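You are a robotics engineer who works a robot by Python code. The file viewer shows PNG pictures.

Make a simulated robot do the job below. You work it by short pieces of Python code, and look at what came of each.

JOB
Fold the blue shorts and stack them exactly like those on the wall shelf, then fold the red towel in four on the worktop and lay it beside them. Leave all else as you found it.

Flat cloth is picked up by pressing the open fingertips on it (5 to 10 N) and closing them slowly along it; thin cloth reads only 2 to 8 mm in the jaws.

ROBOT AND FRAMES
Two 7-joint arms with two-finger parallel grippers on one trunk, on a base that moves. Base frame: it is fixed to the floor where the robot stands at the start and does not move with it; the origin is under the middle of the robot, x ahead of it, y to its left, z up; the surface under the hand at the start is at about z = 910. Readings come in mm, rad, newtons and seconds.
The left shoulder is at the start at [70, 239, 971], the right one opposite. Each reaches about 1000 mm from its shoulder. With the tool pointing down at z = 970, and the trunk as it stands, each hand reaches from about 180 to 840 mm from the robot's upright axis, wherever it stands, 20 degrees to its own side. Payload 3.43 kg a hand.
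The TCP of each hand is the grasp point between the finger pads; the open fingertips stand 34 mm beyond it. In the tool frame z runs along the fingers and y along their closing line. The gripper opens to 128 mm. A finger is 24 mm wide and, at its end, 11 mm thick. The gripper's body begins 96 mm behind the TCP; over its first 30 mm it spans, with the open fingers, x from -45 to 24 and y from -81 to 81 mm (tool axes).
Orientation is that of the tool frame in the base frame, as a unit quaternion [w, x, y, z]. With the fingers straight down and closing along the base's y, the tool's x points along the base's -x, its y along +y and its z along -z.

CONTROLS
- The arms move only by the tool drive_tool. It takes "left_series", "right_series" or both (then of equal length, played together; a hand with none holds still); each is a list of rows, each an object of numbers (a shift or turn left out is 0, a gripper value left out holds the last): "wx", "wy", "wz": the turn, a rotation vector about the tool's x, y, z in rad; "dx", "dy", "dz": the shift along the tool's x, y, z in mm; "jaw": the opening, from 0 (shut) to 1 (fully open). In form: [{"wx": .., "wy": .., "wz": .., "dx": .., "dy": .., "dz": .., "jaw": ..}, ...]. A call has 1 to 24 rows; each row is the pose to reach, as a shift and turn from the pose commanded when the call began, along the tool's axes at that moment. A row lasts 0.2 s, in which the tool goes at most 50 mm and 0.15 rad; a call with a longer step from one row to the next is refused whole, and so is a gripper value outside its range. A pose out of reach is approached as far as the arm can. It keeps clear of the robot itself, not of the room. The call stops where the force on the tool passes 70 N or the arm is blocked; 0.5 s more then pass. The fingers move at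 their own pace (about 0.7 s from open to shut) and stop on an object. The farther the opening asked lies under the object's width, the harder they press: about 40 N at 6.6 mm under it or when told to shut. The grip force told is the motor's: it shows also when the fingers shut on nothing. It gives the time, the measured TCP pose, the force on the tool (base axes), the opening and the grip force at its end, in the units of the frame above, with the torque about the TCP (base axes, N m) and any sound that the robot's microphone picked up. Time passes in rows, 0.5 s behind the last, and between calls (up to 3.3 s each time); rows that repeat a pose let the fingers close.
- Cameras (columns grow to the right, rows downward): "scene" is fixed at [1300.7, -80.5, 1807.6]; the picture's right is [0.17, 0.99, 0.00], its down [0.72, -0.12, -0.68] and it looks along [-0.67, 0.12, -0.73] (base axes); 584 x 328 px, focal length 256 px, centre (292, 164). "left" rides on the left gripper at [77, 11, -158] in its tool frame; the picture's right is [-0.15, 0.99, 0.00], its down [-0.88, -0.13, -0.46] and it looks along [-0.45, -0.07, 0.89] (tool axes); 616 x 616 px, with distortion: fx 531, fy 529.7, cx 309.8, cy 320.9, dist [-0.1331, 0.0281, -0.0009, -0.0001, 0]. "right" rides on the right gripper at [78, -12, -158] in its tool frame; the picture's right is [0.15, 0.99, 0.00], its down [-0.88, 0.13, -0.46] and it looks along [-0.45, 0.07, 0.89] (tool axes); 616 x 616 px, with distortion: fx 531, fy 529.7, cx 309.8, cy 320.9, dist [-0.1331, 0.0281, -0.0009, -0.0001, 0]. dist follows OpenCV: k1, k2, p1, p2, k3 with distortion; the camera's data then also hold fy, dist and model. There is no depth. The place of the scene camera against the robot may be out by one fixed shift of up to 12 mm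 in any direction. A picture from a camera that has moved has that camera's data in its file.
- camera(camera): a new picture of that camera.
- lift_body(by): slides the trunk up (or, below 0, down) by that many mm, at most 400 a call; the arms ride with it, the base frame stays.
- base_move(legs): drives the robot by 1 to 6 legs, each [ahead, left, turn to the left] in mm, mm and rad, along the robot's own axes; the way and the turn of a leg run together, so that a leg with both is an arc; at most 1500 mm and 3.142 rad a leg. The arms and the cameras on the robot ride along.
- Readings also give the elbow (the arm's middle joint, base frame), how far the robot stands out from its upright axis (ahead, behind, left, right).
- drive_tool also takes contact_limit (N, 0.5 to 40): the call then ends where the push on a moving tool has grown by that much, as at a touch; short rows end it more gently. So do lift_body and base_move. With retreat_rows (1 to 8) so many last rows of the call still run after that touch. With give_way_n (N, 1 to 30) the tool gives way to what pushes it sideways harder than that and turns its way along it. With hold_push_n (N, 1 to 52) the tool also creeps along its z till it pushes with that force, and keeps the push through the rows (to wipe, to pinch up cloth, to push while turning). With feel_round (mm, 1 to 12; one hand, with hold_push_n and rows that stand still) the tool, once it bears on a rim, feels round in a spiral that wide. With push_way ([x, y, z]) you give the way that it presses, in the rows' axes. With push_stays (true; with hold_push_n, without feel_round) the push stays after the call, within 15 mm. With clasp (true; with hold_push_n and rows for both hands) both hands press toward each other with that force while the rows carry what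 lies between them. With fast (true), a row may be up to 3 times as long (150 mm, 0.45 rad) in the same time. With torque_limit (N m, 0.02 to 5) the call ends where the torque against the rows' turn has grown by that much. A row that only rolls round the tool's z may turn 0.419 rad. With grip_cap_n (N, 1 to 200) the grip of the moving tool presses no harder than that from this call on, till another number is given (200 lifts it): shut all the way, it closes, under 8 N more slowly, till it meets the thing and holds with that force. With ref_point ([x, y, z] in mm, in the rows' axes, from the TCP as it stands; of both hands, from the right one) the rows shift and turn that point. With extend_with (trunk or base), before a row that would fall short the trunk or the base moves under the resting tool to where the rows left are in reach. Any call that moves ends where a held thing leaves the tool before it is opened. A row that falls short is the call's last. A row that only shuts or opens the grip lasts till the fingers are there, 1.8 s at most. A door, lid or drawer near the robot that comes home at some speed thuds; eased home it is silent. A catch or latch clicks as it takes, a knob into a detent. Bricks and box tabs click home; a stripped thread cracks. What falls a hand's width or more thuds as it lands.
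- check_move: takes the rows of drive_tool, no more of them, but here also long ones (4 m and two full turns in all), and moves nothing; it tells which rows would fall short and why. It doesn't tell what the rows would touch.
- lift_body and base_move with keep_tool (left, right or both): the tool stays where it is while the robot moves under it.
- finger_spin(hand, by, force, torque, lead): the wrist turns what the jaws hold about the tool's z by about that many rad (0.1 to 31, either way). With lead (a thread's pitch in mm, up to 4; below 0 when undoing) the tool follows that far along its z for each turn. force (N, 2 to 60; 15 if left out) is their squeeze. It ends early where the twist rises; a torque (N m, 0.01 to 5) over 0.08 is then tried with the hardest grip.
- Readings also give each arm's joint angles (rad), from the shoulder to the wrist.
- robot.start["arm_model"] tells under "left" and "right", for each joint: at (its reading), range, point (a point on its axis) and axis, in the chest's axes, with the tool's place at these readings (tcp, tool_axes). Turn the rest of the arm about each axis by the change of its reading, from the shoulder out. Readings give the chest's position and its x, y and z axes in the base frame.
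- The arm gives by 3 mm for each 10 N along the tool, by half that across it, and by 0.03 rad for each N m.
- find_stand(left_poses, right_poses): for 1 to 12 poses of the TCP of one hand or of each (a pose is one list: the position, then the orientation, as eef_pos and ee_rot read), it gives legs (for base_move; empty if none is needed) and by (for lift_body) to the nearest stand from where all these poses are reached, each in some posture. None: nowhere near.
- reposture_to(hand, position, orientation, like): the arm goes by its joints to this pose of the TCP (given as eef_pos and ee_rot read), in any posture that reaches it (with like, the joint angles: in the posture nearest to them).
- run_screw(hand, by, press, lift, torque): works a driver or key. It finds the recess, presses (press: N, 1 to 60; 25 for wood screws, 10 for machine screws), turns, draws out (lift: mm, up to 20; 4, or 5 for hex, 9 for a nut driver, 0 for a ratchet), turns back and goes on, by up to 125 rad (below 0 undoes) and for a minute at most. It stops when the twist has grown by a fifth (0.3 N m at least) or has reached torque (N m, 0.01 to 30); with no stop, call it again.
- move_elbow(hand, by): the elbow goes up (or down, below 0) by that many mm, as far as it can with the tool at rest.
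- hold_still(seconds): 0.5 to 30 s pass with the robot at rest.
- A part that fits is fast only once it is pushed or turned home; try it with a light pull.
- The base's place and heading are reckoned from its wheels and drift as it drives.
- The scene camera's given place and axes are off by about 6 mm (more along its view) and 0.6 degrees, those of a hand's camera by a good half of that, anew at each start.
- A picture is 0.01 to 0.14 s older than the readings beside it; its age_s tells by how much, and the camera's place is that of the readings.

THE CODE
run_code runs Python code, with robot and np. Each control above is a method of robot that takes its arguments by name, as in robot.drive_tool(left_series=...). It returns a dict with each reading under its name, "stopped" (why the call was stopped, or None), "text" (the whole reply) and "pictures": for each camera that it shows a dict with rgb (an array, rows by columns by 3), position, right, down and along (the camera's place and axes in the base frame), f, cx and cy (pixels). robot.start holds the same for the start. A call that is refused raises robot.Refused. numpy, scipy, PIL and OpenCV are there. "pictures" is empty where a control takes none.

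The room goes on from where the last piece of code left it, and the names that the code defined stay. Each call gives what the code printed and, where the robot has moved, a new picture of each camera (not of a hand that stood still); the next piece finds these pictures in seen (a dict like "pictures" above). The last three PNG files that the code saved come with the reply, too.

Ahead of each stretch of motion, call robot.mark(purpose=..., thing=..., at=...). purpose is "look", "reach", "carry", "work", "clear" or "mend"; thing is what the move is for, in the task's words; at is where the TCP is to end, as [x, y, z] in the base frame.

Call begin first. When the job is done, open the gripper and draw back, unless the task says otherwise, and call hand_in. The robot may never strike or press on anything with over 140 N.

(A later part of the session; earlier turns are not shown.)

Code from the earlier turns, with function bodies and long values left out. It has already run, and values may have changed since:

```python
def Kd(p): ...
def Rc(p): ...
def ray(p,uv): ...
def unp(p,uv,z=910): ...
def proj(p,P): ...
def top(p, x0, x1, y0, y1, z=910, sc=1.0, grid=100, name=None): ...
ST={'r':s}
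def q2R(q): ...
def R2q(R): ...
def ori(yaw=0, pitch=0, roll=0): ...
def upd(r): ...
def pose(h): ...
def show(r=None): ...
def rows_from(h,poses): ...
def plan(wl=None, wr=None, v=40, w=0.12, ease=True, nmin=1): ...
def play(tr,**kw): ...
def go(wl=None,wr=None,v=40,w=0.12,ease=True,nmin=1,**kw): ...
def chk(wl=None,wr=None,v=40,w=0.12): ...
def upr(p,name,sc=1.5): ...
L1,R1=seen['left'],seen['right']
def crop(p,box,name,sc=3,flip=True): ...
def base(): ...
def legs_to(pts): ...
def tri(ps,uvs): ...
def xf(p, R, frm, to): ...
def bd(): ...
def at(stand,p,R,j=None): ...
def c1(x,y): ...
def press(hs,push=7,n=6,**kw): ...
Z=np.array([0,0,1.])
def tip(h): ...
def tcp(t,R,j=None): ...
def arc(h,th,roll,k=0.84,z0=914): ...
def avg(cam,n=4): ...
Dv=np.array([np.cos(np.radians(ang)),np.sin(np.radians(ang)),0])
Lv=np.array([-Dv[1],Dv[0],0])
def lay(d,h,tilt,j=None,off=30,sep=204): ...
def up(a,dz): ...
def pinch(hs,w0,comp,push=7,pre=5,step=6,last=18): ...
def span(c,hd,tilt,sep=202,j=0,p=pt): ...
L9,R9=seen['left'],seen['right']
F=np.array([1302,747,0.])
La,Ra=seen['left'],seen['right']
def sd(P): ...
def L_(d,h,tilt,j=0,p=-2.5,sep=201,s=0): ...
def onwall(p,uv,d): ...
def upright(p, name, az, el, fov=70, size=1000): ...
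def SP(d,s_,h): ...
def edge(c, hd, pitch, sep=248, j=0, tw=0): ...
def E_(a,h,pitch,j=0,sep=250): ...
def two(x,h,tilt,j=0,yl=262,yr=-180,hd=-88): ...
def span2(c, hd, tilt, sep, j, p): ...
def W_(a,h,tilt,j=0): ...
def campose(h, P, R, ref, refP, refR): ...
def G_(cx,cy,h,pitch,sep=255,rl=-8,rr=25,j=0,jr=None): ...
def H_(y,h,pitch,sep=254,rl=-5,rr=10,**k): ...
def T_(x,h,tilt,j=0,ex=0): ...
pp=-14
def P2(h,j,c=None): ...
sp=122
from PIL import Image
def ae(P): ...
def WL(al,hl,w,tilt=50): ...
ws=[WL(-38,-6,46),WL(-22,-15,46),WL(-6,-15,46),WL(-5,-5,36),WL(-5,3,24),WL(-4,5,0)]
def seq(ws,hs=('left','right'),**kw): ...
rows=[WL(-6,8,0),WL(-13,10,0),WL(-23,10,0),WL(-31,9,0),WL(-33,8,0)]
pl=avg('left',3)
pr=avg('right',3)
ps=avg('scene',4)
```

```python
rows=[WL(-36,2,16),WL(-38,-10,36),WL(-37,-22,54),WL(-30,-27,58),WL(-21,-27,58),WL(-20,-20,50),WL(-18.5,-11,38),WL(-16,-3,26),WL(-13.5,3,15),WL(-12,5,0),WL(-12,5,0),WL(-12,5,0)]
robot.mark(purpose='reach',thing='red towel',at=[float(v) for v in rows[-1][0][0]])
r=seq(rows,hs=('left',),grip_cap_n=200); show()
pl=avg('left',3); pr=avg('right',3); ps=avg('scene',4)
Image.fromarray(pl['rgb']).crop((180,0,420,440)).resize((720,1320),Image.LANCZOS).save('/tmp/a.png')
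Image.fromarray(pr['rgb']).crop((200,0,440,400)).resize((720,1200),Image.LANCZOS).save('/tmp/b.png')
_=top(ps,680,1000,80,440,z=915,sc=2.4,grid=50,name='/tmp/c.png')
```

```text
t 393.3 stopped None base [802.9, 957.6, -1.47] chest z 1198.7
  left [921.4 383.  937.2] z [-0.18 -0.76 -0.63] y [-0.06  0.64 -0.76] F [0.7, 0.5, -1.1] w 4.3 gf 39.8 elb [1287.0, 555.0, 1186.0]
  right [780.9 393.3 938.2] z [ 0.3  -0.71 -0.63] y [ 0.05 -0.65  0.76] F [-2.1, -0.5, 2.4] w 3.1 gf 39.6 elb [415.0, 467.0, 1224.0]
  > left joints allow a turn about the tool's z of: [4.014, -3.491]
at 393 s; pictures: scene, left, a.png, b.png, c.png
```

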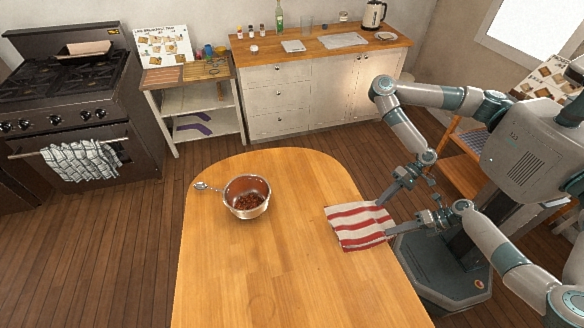

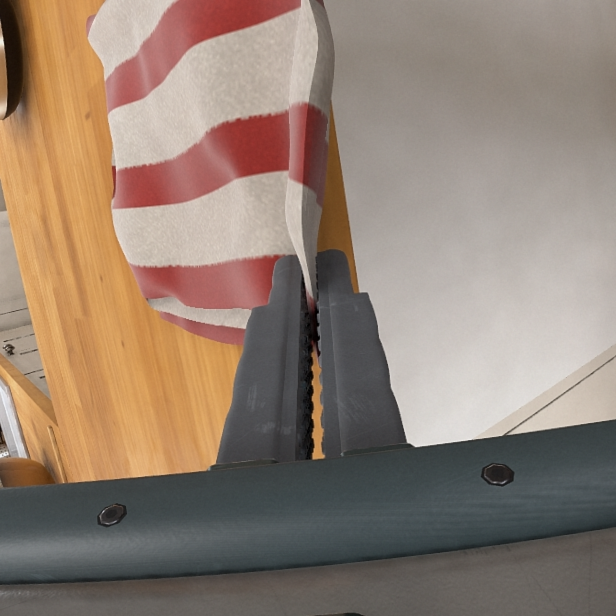

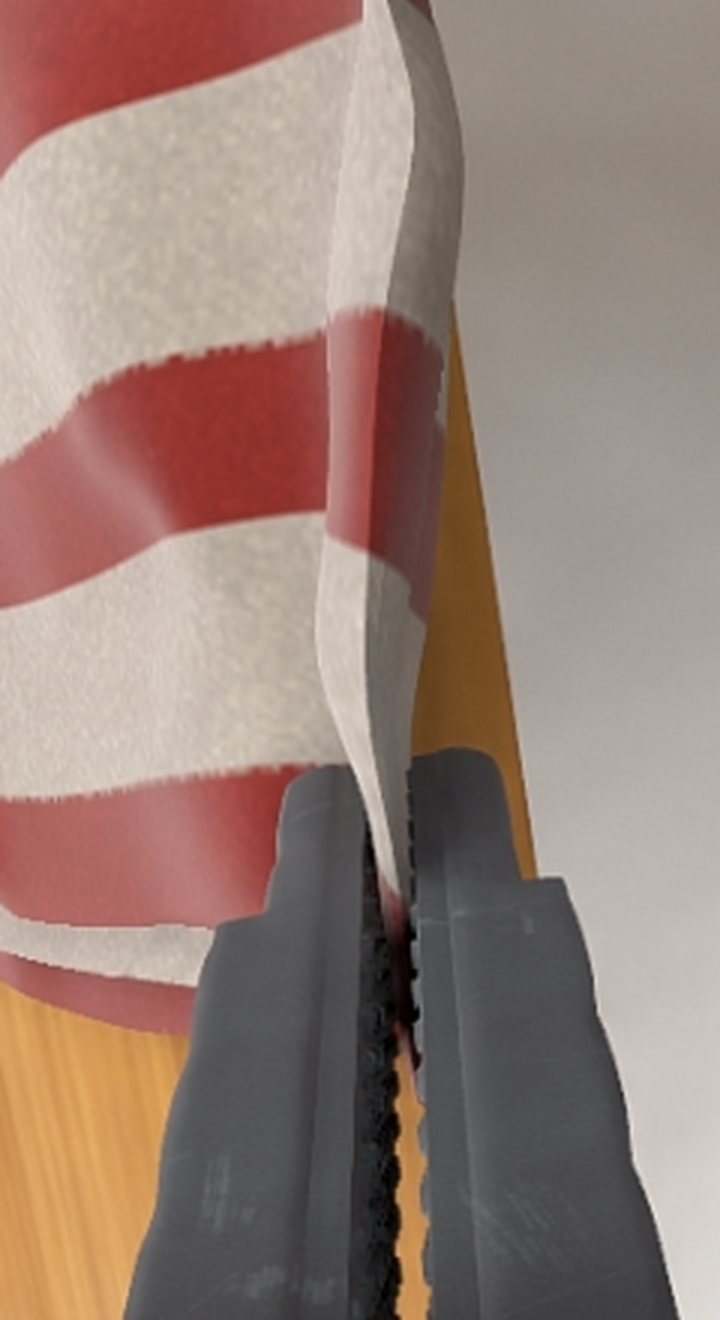

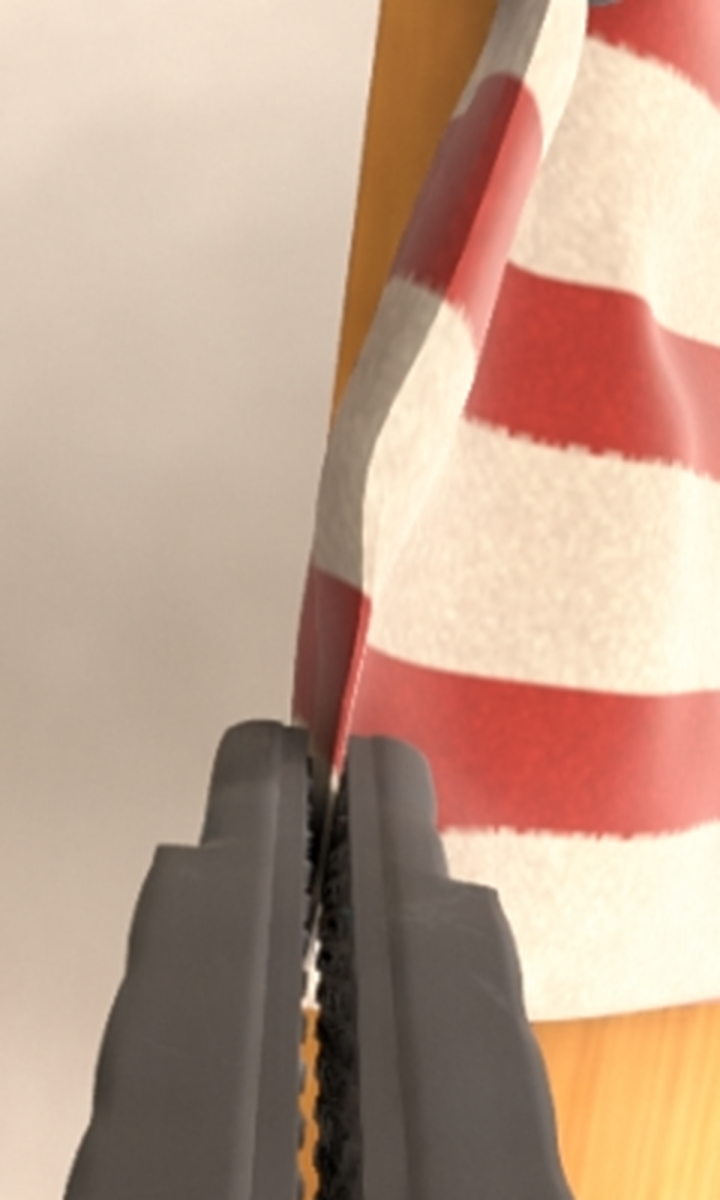

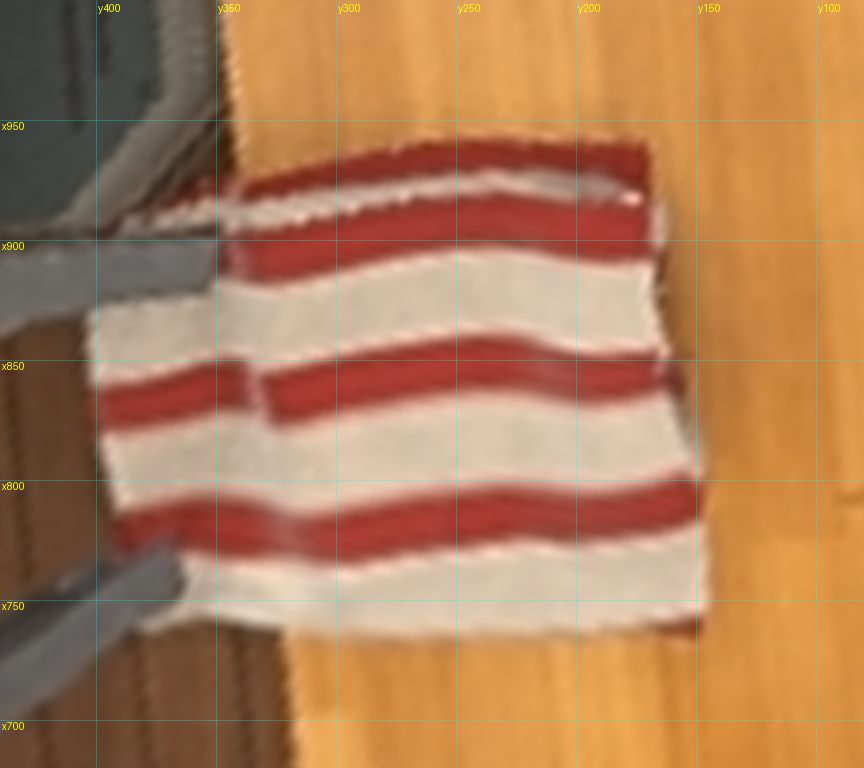

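```python
rows=[WL(-36,2,16),WL(-38,-10,36),WL(-37,-22,54),WL(-30,-26,58),WL(-21,-26,58),WL(-20,-19,50),WL(-18.5,-10,38),WL(-16,-2,26),WL(-13.5,3,15),WL(-12,5,0),WL(-12,5,0),WL(-12,5,0)]
robot.mark(purpose='reach',thing='red towel',at=[float(v) for v in rows[-1][1][0]])
r=seq(rows,hs=('right',)); show()
pl=avg('left',3); pr=avg('right',3); ps=avg('scene',4)
Image.fromarray(pl['rgb']).crop((180,0,420,440)).resize((720,1320),Image.LANCZOS).save('/tmp/a.png')
Image.fromarray(pr['rgb']).crop((200,0,440,400)).resize((720,1200),Image.LANCZOS).save('/tmp/b.png')
_=top(ps,680,1000,80,440,z=915,sc=2.4,grid=50,name='/tmp/c.png')
```

```text
t 396.3 stopped None base [802.9, 957.6, -1.47] chest z 1201.1
  left [921.4 383.1 937.3] z [-0.18 -0.76 -0.63] y [-0.06  0.64 -0.76] F [0.1, 0.8, -1.6] w 4.3 gf 40.1 elb [1287.0, 555.0, 1186.0]
  right [783.9 372.2 939.3] z [ 0.3  -0.73 -0.62] y [ 0.05 -0.63  0.77] F [-1.8, -0.1, 6.6] w 4.0 gf 39.8 elb [415.0, 467.0, 1226.0]
  > right joints allow a turn about the tool's z of: [3.491, -4.014]
at 396 s; pictures: scene, right, a.png, b.png, c.png
```

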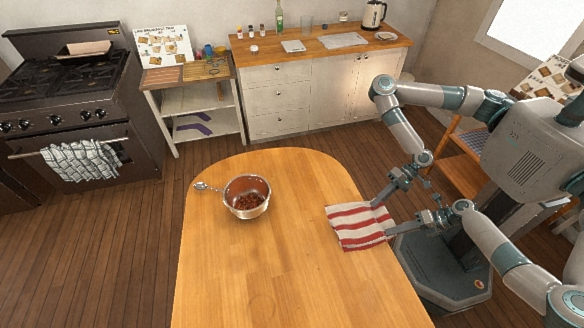

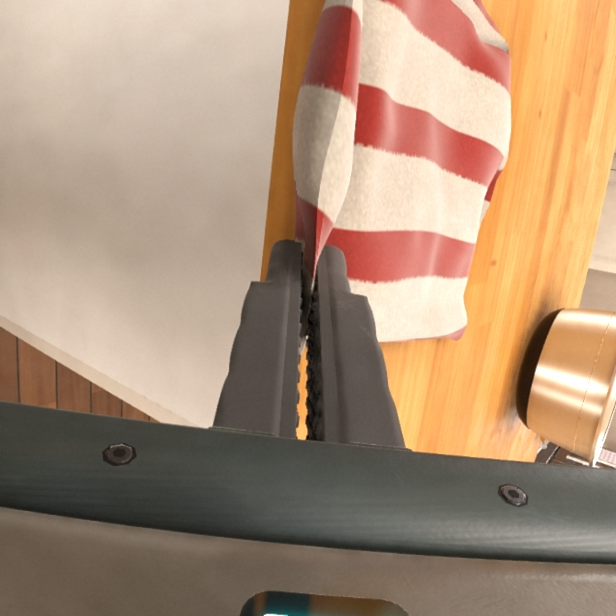

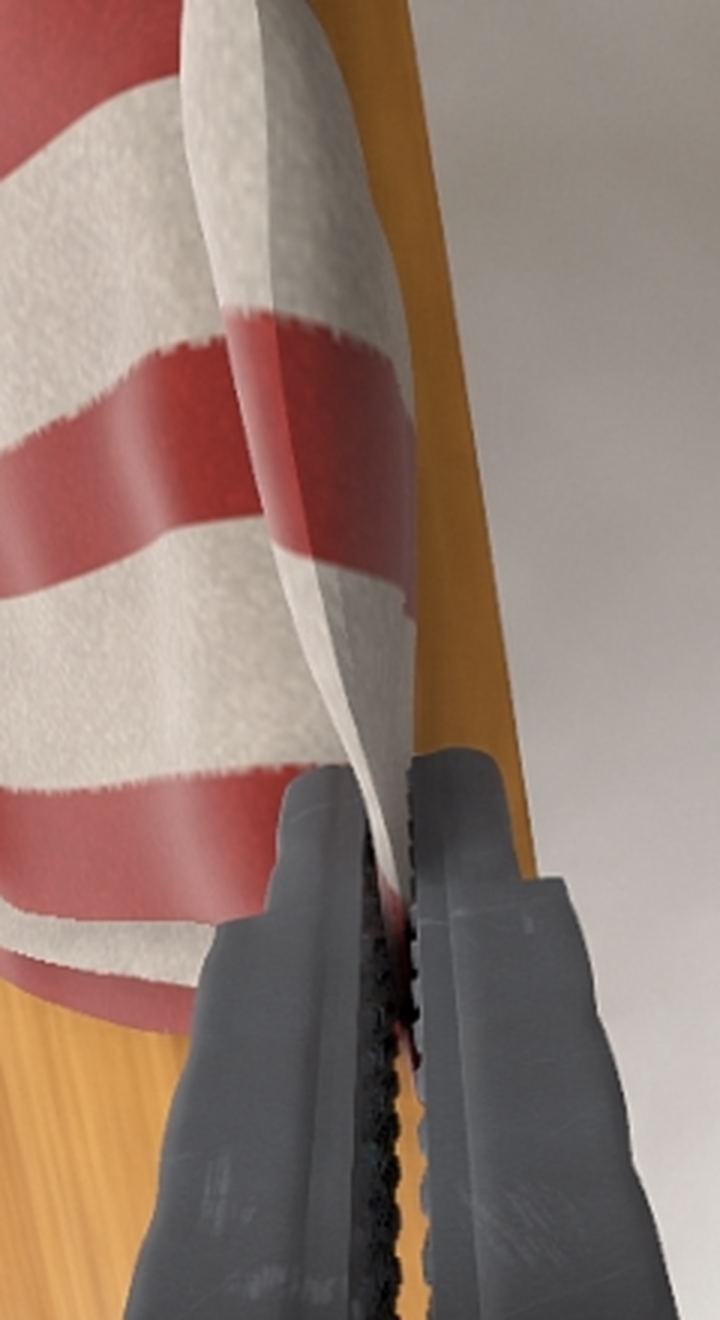

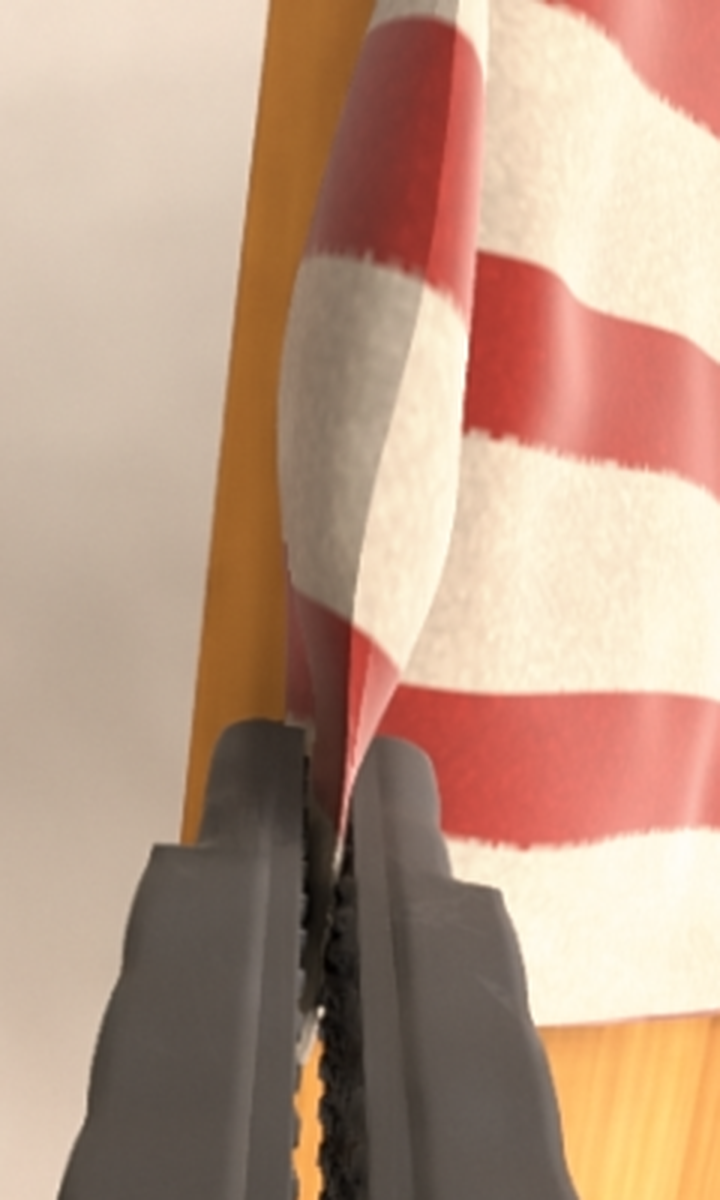

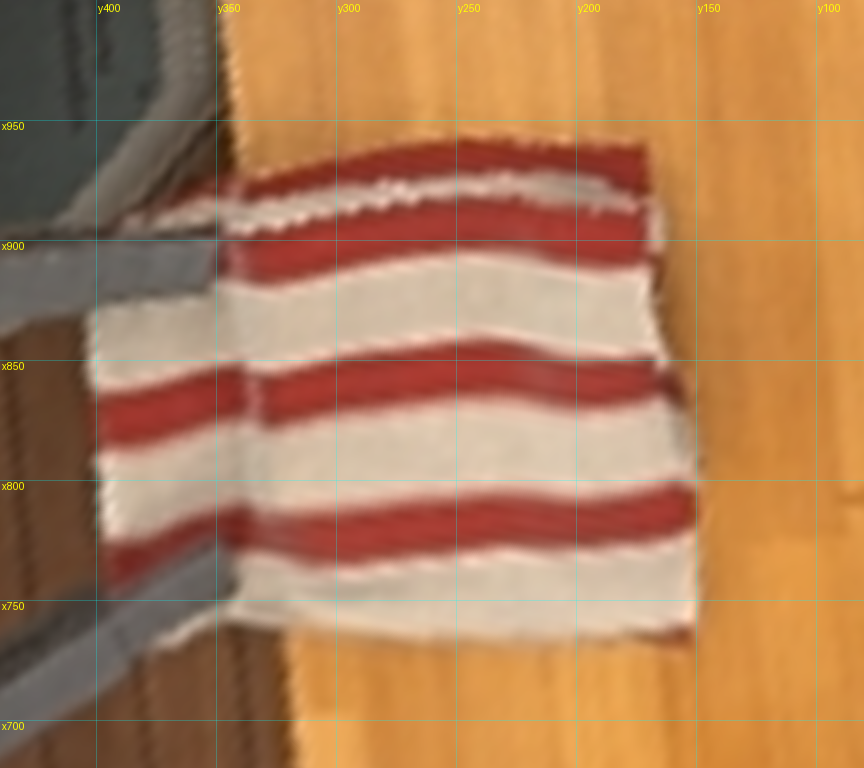

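```python
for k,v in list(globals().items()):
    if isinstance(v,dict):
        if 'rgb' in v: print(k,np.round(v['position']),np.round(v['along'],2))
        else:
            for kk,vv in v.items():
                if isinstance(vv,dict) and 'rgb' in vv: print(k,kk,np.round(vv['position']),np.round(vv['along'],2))
print(F,Dv,Lv)
print(ST['r']['text'])
```

```text
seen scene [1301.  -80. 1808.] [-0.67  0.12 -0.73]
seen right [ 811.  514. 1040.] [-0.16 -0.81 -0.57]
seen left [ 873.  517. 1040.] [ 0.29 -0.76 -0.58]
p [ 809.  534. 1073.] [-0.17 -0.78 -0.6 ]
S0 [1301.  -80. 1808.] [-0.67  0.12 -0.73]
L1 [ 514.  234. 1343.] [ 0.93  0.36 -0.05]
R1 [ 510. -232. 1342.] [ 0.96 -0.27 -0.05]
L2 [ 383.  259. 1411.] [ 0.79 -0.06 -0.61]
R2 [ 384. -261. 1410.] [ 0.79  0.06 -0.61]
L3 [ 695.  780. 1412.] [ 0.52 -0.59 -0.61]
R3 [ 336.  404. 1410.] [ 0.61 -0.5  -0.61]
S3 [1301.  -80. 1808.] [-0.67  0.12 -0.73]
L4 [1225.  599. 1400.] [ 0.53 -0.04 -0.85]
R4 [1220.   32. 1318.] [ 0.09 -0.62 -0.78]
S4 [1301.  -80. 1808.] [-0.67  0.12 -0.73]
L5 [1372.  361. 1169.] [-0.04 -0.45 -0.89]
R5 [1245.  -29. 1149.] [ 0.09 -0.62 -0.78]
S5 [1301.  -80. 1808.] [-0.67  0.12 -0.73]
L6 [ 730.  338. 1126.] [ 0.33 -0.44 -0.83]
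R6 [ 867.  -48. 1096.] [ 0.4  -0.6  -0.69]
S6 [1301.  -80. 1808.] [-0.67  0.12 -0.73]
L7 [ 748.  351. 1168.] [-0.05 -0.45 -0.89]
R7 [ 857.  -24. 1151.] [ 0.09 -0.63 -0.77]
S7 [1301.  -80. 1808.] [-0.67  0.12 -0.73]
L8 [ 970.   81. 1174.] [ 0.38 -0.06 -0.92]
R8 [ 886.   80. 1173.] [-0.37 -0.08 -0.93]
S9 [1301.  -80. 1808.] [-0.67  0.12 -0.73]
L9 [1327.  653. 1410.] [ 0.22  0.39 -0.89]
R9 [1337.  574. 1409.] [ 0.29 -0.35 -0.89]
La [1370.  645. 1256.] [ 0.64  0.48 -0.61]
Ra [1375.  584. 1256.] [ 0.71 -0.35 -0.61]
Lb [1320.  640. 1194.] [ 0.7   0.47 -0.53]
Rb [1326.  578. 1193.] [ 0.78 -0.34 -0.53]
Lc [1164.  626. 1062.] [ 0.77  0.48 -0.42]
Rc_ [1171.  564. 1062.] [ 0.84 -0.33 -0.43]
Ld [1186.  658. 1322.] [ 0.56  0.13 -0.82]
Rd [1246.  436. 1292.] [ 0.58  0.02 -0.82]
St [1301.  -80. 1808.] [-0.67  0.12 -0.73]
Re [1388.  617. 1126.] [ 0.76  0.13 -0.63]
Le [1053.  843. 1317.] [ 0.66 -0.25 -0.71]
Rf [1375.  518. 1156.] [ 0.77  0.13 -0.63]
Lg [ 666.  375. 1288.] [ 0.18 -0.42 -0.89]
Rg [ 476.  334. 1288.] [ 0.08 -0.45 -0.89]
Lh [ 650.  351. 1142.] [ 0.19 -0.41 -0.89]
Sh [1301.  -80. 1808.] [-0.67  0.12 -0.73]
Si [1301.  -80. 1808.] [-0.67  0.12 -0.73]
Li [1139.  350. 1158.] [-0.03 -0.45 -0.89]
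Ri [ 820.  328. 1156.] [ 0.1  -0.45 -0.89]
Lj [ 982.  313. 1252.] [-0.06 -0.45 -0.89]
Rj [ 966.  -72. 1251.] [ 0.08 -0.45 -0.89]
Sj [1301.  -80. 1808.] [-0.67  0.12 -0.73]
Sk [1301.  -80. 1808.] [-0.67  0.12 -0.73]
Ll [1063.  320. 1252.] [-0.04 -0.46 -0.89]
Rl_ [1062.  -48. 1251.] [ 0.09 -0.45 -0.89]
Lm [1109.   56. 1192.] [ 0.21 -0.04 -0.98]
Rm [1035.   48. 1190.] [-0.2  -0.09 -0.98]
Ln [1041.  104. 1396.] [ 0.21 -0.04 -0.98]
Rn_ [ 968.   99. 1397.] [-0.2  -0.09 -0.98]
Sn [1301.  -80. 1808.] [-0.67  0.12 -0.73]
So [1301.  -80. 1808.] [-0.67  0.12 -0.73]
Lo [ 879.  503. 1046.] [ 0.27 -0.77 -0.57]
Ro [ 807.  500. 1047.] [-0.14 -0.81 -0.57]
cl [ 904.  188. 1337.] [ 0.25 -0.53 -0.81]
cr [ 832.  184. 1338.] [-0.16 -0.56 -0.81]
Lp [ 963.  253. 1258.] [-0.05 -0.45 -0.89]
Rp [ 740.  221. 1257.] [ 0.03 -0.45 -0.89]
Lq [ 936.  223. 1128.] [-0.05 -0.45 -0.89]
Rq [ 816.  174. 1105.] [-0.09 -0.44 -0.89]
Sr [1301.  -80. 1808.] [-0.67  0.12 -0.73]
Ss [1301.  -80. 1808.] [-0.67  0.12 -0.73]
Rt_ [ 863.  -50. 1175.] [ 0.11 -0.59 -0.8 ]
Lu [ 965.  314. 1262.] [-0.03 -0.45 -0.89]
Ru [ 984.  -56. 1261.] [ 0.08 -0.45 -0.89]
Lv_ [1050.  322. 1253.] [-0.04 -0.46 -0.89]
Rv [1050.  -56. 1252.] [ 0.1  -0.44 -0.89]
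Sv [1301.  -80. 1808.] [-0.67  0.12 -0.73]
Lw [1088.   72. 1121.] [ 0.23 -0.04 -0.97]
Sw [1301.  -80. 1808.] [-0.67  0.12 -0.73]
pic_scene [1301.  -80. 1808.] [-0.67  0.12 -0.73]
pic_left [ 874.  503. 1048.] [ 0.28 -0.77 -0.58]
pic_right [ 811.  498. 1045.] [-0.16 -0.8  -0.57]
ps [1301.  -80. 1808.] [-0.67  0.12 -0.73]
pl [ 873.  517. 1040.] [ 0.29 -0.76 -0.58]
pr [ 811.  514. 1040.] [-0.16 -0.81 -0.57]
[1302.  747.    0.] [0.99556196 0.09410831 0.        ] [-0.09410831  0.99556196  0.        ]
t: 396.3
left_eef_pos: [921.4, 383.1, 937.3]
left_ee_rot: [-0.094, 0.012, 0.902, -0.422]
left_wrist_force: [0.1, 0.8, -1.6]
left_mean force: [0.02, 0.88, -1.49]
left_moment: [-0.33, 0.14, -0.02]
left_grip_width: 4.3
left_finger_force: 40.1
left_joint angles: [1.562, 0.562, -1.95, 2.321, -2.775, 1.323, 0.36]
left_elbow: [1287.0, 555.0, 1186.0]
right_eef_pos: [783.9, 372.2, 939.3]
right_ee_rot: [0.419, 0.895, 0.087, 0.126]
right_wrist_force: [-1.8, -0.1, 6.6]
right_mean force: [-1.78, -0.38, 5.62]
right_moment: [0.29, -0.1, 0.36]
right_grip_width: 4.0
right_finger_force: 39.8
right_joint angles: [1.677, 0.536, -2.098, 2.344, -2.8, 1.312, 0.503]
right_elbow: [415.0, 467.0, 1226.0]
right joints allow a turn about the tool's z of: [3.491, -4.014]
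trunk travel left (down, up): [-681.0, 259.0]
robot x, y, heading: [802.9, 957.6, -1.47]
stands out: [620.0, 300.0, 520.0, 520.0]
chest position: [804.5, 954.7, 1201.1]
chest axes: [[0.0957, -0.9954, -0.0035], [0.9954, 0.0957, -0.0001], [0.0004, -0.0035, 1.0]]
at 396 s; pictures: none, as the robot has not moved
```

```python
upright(L1,'/tmp/a.png',35,-12,fov=75)
upright(La,'/tmp/b.png',45,-35,fov=80)
_=top(L9,1150,1700,400,1150,z=910,sc=1.3,grid=50,name='/tmp/c.png')
```

```text
at 396 s; pictures: a.png, b.png, c.png
```

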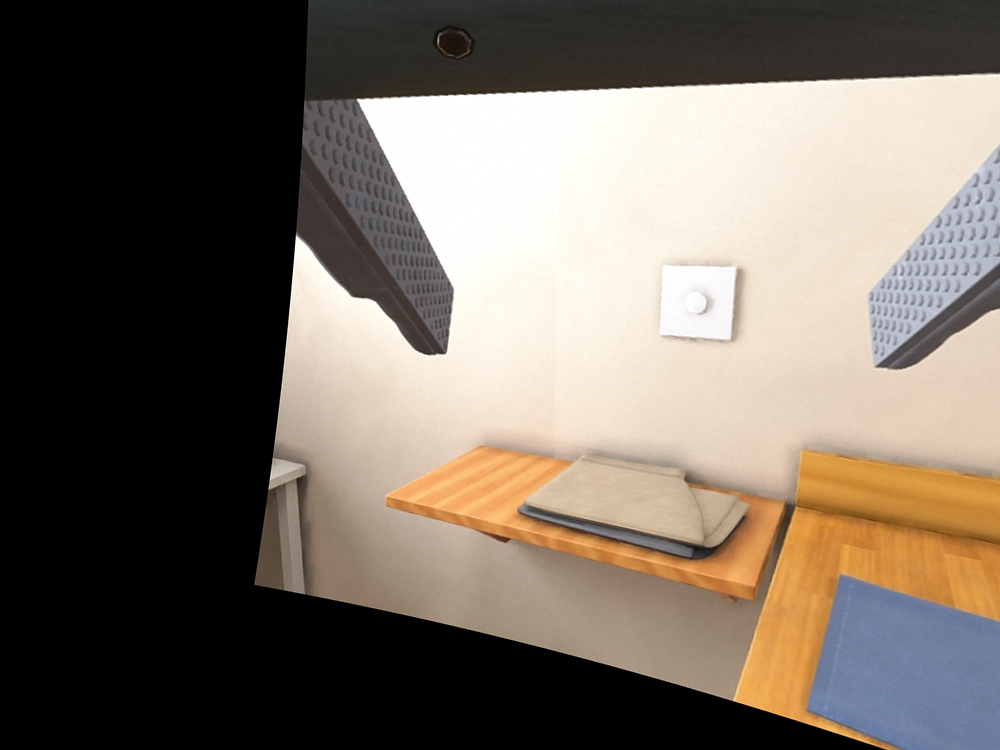

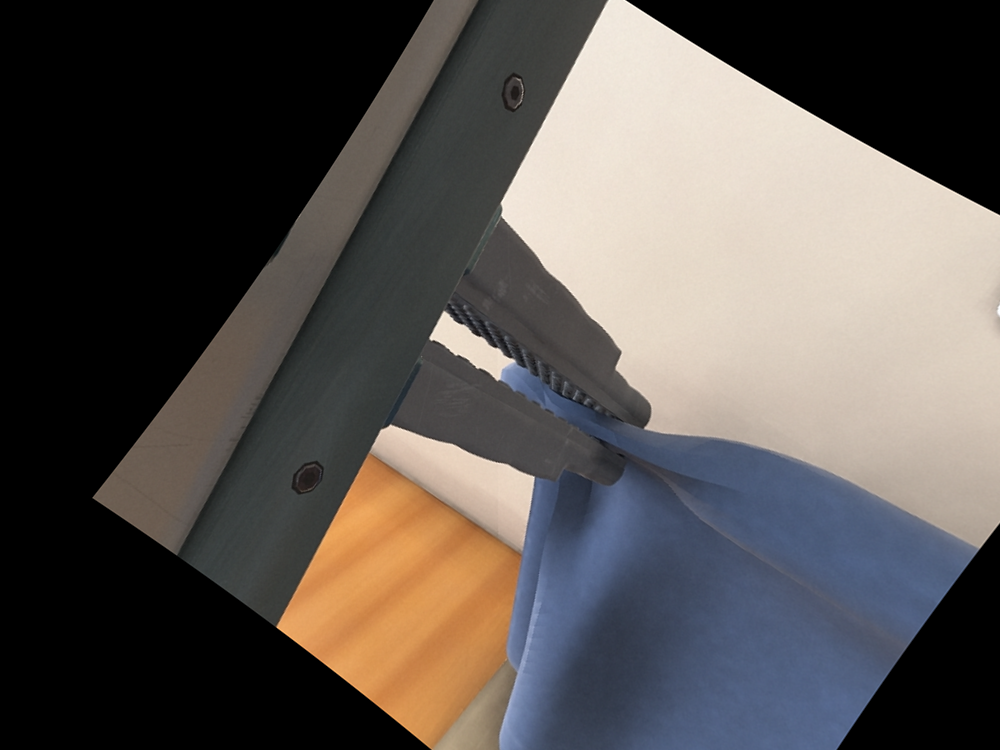

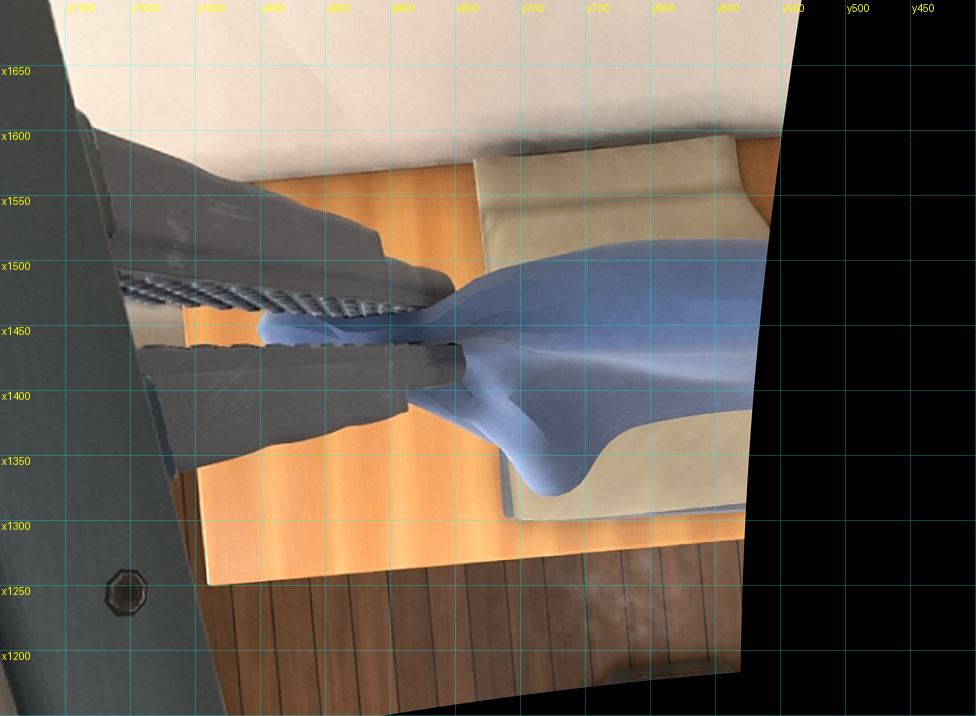

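```python
def S_(d,h,tilt,j=0,s=116): return span(F+Lv*s+Dv*d+Z*(910+h),95.3,tilt,sp,j,pp)
c=F+Lv*116+Dv*(35-612); stand=(c[0],c[1],5.3); print(stand,legs_to([stand]))
up=[W_(0,50,46),W_(14,150,36),W_(12,250,30),W_(0,305,30)]
chk([w[0] for w in up],[w[1] for w in up],v=30)
lay=[S_(150,290,32),S_(225,215,35),S_(200,180,38),S_(120,95,44),S_(50,25,50),S_(35,14,50),S_(-30,20,50)]
chk([w[0] for w in up]+[at(stand,*w[0]) for w in lay],[w[1] for w in up]+[at(stand,*w[1]) for w in lay],v=40)
```

```text
(np.float64(716.6441820790752), np.float64(808.1846911091744), 5.3) [[31.4767147725278, -188.805267482018, 1.5625024503556995]]
12 rows: every row is in reach
23 rows: every row is in reach
at 396 s; pictures: scene
```

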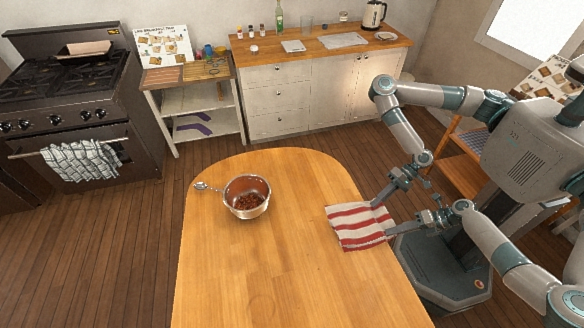

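```python
up=[W_(2,50,46),W_(26,150,36),W_(26,235,30),W_(4,305,30)]
robot.mark(purpose='carry',thing='red towel',at=[float(v) for v in up[-1][0][0]])
r=go([w[0] for w in up],[w[1] for w in up],v=24); show()
ps=avg('scene',4); crop(ps,(310,120,450,260),'/tmp/c.png',sc=7,flip=False)
```

```text
t 399.9 stopped None base [802.9, 957.6, -1.47] chest z 1200.2
  left [ 923.1  357.9 1243.4] z [-0.2  -0.5  -0.84] y [-0.07  0.86 -0.5 ] F [-0.1, -0.3, -1.9] w 4.3 gf 39.9 elb [1280.0, 614.0, 1407.0]
  right [ 785.5  344.8 1241.2] z [ 0.28 -0.46 -0.84] y [ 0.07 -0.86  0.5 ] F [-2.4, -0.3, 3.0] w 3.7 gf 40.6 elb [396.0, 560.0, 1445.0]
  > left joints allow a turn about the tool's z of: [2.618, -3.316]
  > right joints allow a turn about the tool's z of: [3.665, -2.618]
at 401 s; pictures: scene, right, left, c.png
```

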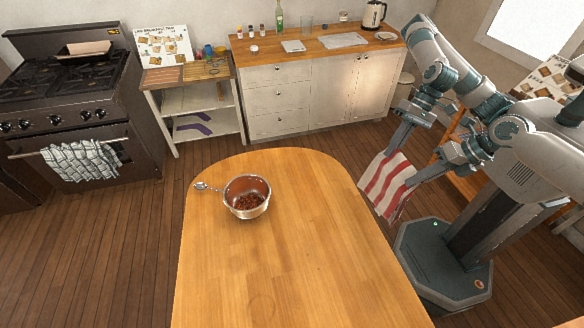

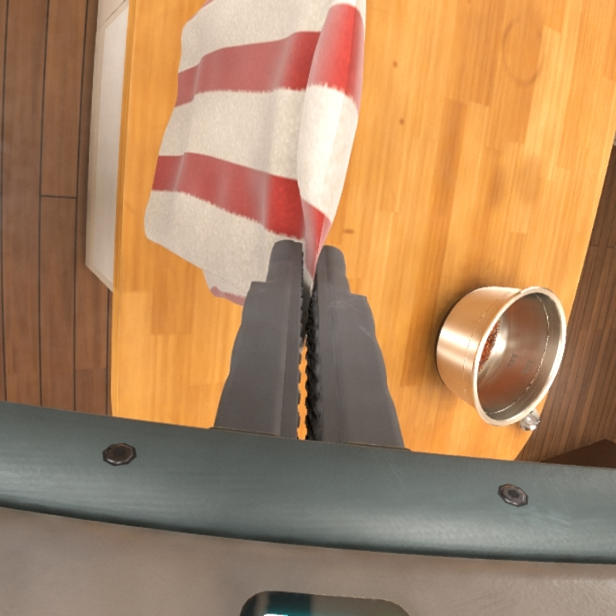

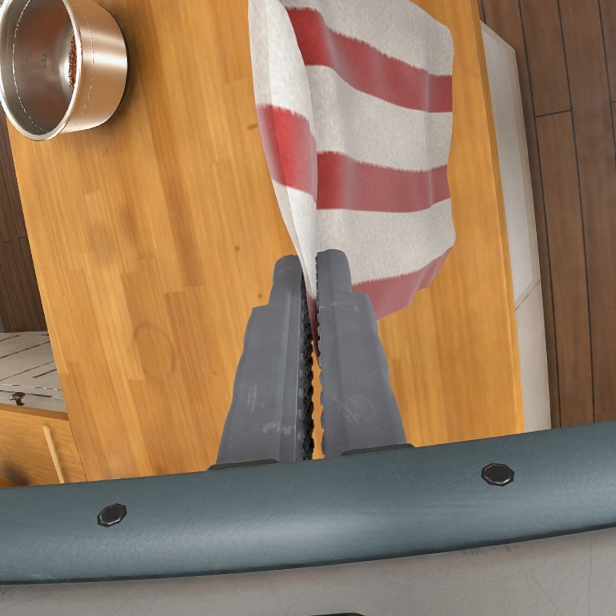

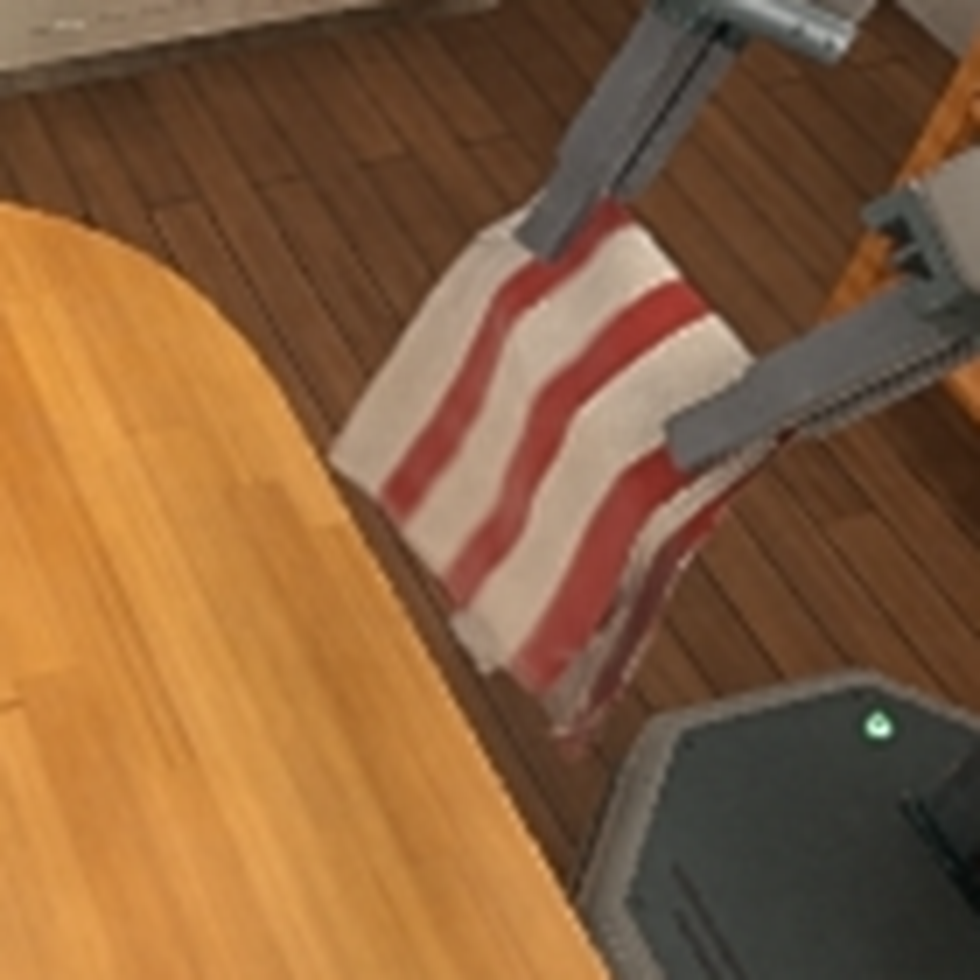

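```python
lg=legs_to([stand]); print(lg)
robot.mark(purpose='carry',thing='red towel',at=[float(v) for v in S_(30,305,30)[0][0]])
r=upd(robot.base_move(legs=lg)); show()
pl=avg('left',3); pr=avg('right',3)
_=top(pl,1150,1700,500,1150,z=910,sc=1.4,grid=50,name='/tmp/a.png')
_=top(pr,1150,1700,500,1150,z=910,sc=1.4,grid=50,name='/tmp/b.png')
print(sd(tip('left')),sd(tip('right')))
```

```text
[[31.4767147725278, -188.805267482018, 1.5625024503556995]]
t 405.8 stopped None base [717.5, 808.4, 0.072] chest z 1200.2
  left [1320.8  911.6 1243.6] z [ 0.5  -0.21 -0.84] y [-0.86 -0.04 -0.5 ] F [0.1, 0.4, -2.2] w 4.3 gf 40.0 elb [1074.0, 1275.0, 1407.0]
  right [1330.   774.7 1241.4] z [ 0.47  0.27 -0.84] y [0.87 0.05 0.5 ] F [0.6, -2.5, 3.0] w 3.7 gf 39.6 elb [1106.0, 391.0, 1445.0]
[[ 50. 153. 272.]] [[ 47.  32. 270.]]
at 407 s; pictures: scene, right, left, a.png, b.png
```

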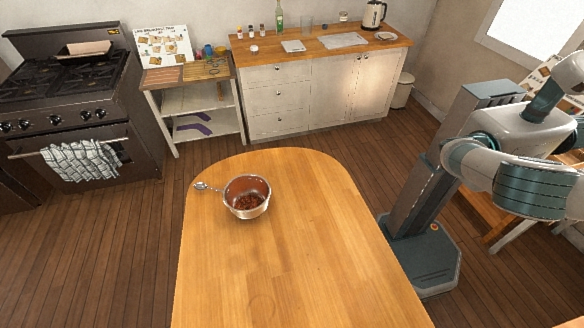

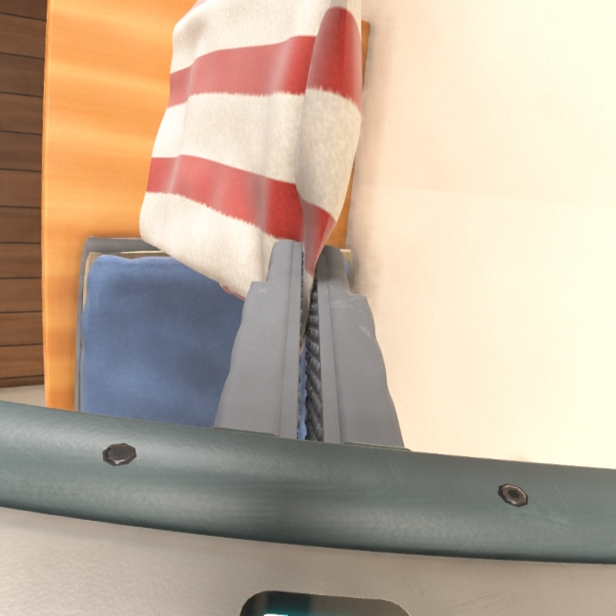

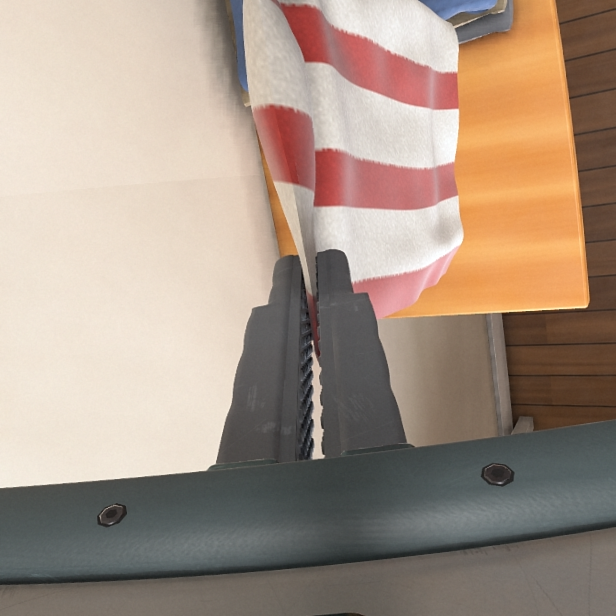

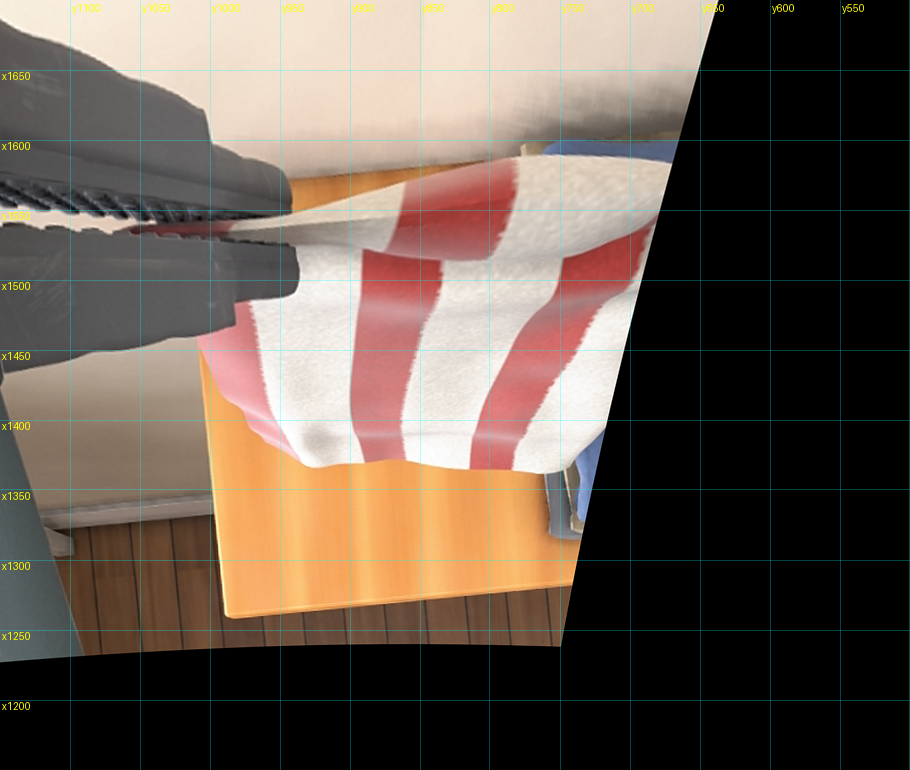

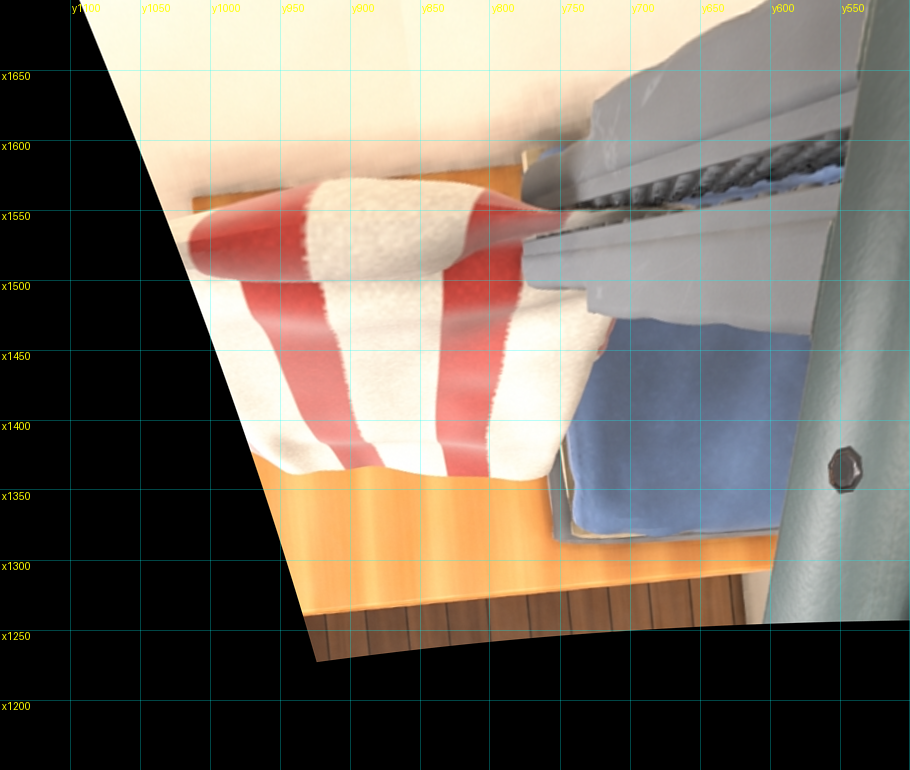

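```python
def sdh(P): P=np.atleast_2d(P); return np.c_[(P-F)@Dv,(P-F)@Lv,P[:,2]-910].round()
print('left cam: front-left corner, left edge, front edge',sdh(unp(pl,[(589,306),(400,316),(556,10)],910)))
print('left cam: wall',sdh(unp(pl,[(278,245),(262,155)],910)))
print('left cam: stack side',sdh(unp(pl,[(510,30),(462,41)],913)))
print('right cam: front',sdh(unp(pr,[(48,10),(45,400)],910)),'back',sdh(unp(pr,[(369,23),(348,240)],910)))
print('right cam: stack side',sdh(unp(pr,[(88,238),(135,238),(335,248)],913)))
for ul,ur in [((458,72),(147,191)),((458,108),(153,157)),((454,163),(169,106)),((456,195),(171,73))]:
    X,e=tri([pl,pr],[ul,ur]); print(sdh(X),e)
X,e=tri([pl,pr],[(513,28),(85,240)]); print('stack corner',sdh(X),e)
print('right corner of towel',sdh(unp(pr,[(141,236)],1013)),'left',sdh(unp(pl,[(462,240),(440,280),(410,303)],1013)))
print(sdh(pl['position']),sdh(pr['position']))
```

```text
left cam: front-left corner, left edge, front edge [[-21. 244.   0.]
 [155. 245.   0.]
 [-20.   4.   0.]]
left cam: wall [[287. 157.   0.]
 [286.  59.   0.]]
left cam: stack side [[17. 11.  3.]
 [57.  8.  3.]]
right cam: front [[ -23.  182.    0.]
 [ -23. -140.    0.]] back [[280. 240.   0.]
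 [287.  13.   0.]]
right cam: stack side [[ 14.   6.   3.]
 [ 54.   7.   3.]
 [268.   4.   3.]]
[[ 38.  52. 100.]] [0.5 0.5]
[[41. 75. 99.]] [0.8 0.8]
[[ 51. 111.  94.]] [0.6 0.6]
[[ 52. 134.  94.]] [1.5 1.5]
stack corner [[ 21.  -2. -46.]] [1.4 1.4]
right corner of towel [[ 33.  21. 103.]] left [[ 51. 166. 103.]
 [ 71. 194. 103.]
 [ 98. 210. 103.]]
[[-63. 127. 477.]] [[-63.  66. 475.]]
at 407 s; pictures: none, as the robot has not moved
```

```python
print('far corner',sdh(unp(pr,[(222,292),(243,298)],1010)))
SM=120
def S_(d,h,tilt,j=0,s=None): return span(F+Lv*(SM if s is None else s)+Dv*d+Z*(910+h),95.2,tilt,sp,j,pp)
ws=[S_(130,292,30,s=114),S_(210,258,30),S_(240,226,30)]
chk([w[0] for w in ws],[w[1] for w in ws],v=22)
robot.mark(purpose='carry',thing='red towel',at=[float(v) for v in S_(42,14,50)[0][0]])
r=go([w[0] for w in ws],[w[1] for w in ws],v=22); show()
pl=avg('left',3); pr=avg('right',3)
_=top(pl,1250,1700,600,1100,z=920,sc=1.8,grid=50,name='/tmp/a.png')
_=top(pr,1250,1700,600,1100,z=920,sc=1.8,grid=50,name='/tmp/b.png')
print(sdh(tip('left')),sdh(tip('right')))
```

```text
far corner [[ 99. -21. 100.]
 [117. -26. 100.]]
11 rows: every row is in reach
t 409.7 stopped None base [717.4, 808.5, 0.072] chest z 1200.2
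  left [1506.9  956.5 1163.8] z [ 0.5  -0.2  -0.84] y [-0.86 -0.08 -0.5 ] F [0.0, -0.2, -2.1] w 4.3 gf 40.1 elb [1137.0, 1234.0, 1332.0]
  right [1519.3  818.4 1164.5] z [ 0.47  0.29 -0.84] y [0.86 0.07 0.5 ] F [0.4, -2.1, 2.3] w 3.7 gf 39.3 elb [1192.0, 486.0, 1362.0]
  > left joints allow a turn about the tool's z of: [2.269, -3.665]
  > right joints allow a turn about the tool's z of: [4.014, -2.269]
[[240. 181. 225.]] [[240.  59. 226.]]
at 411 s; pictures: scene, right, left, a.png, b.png
```

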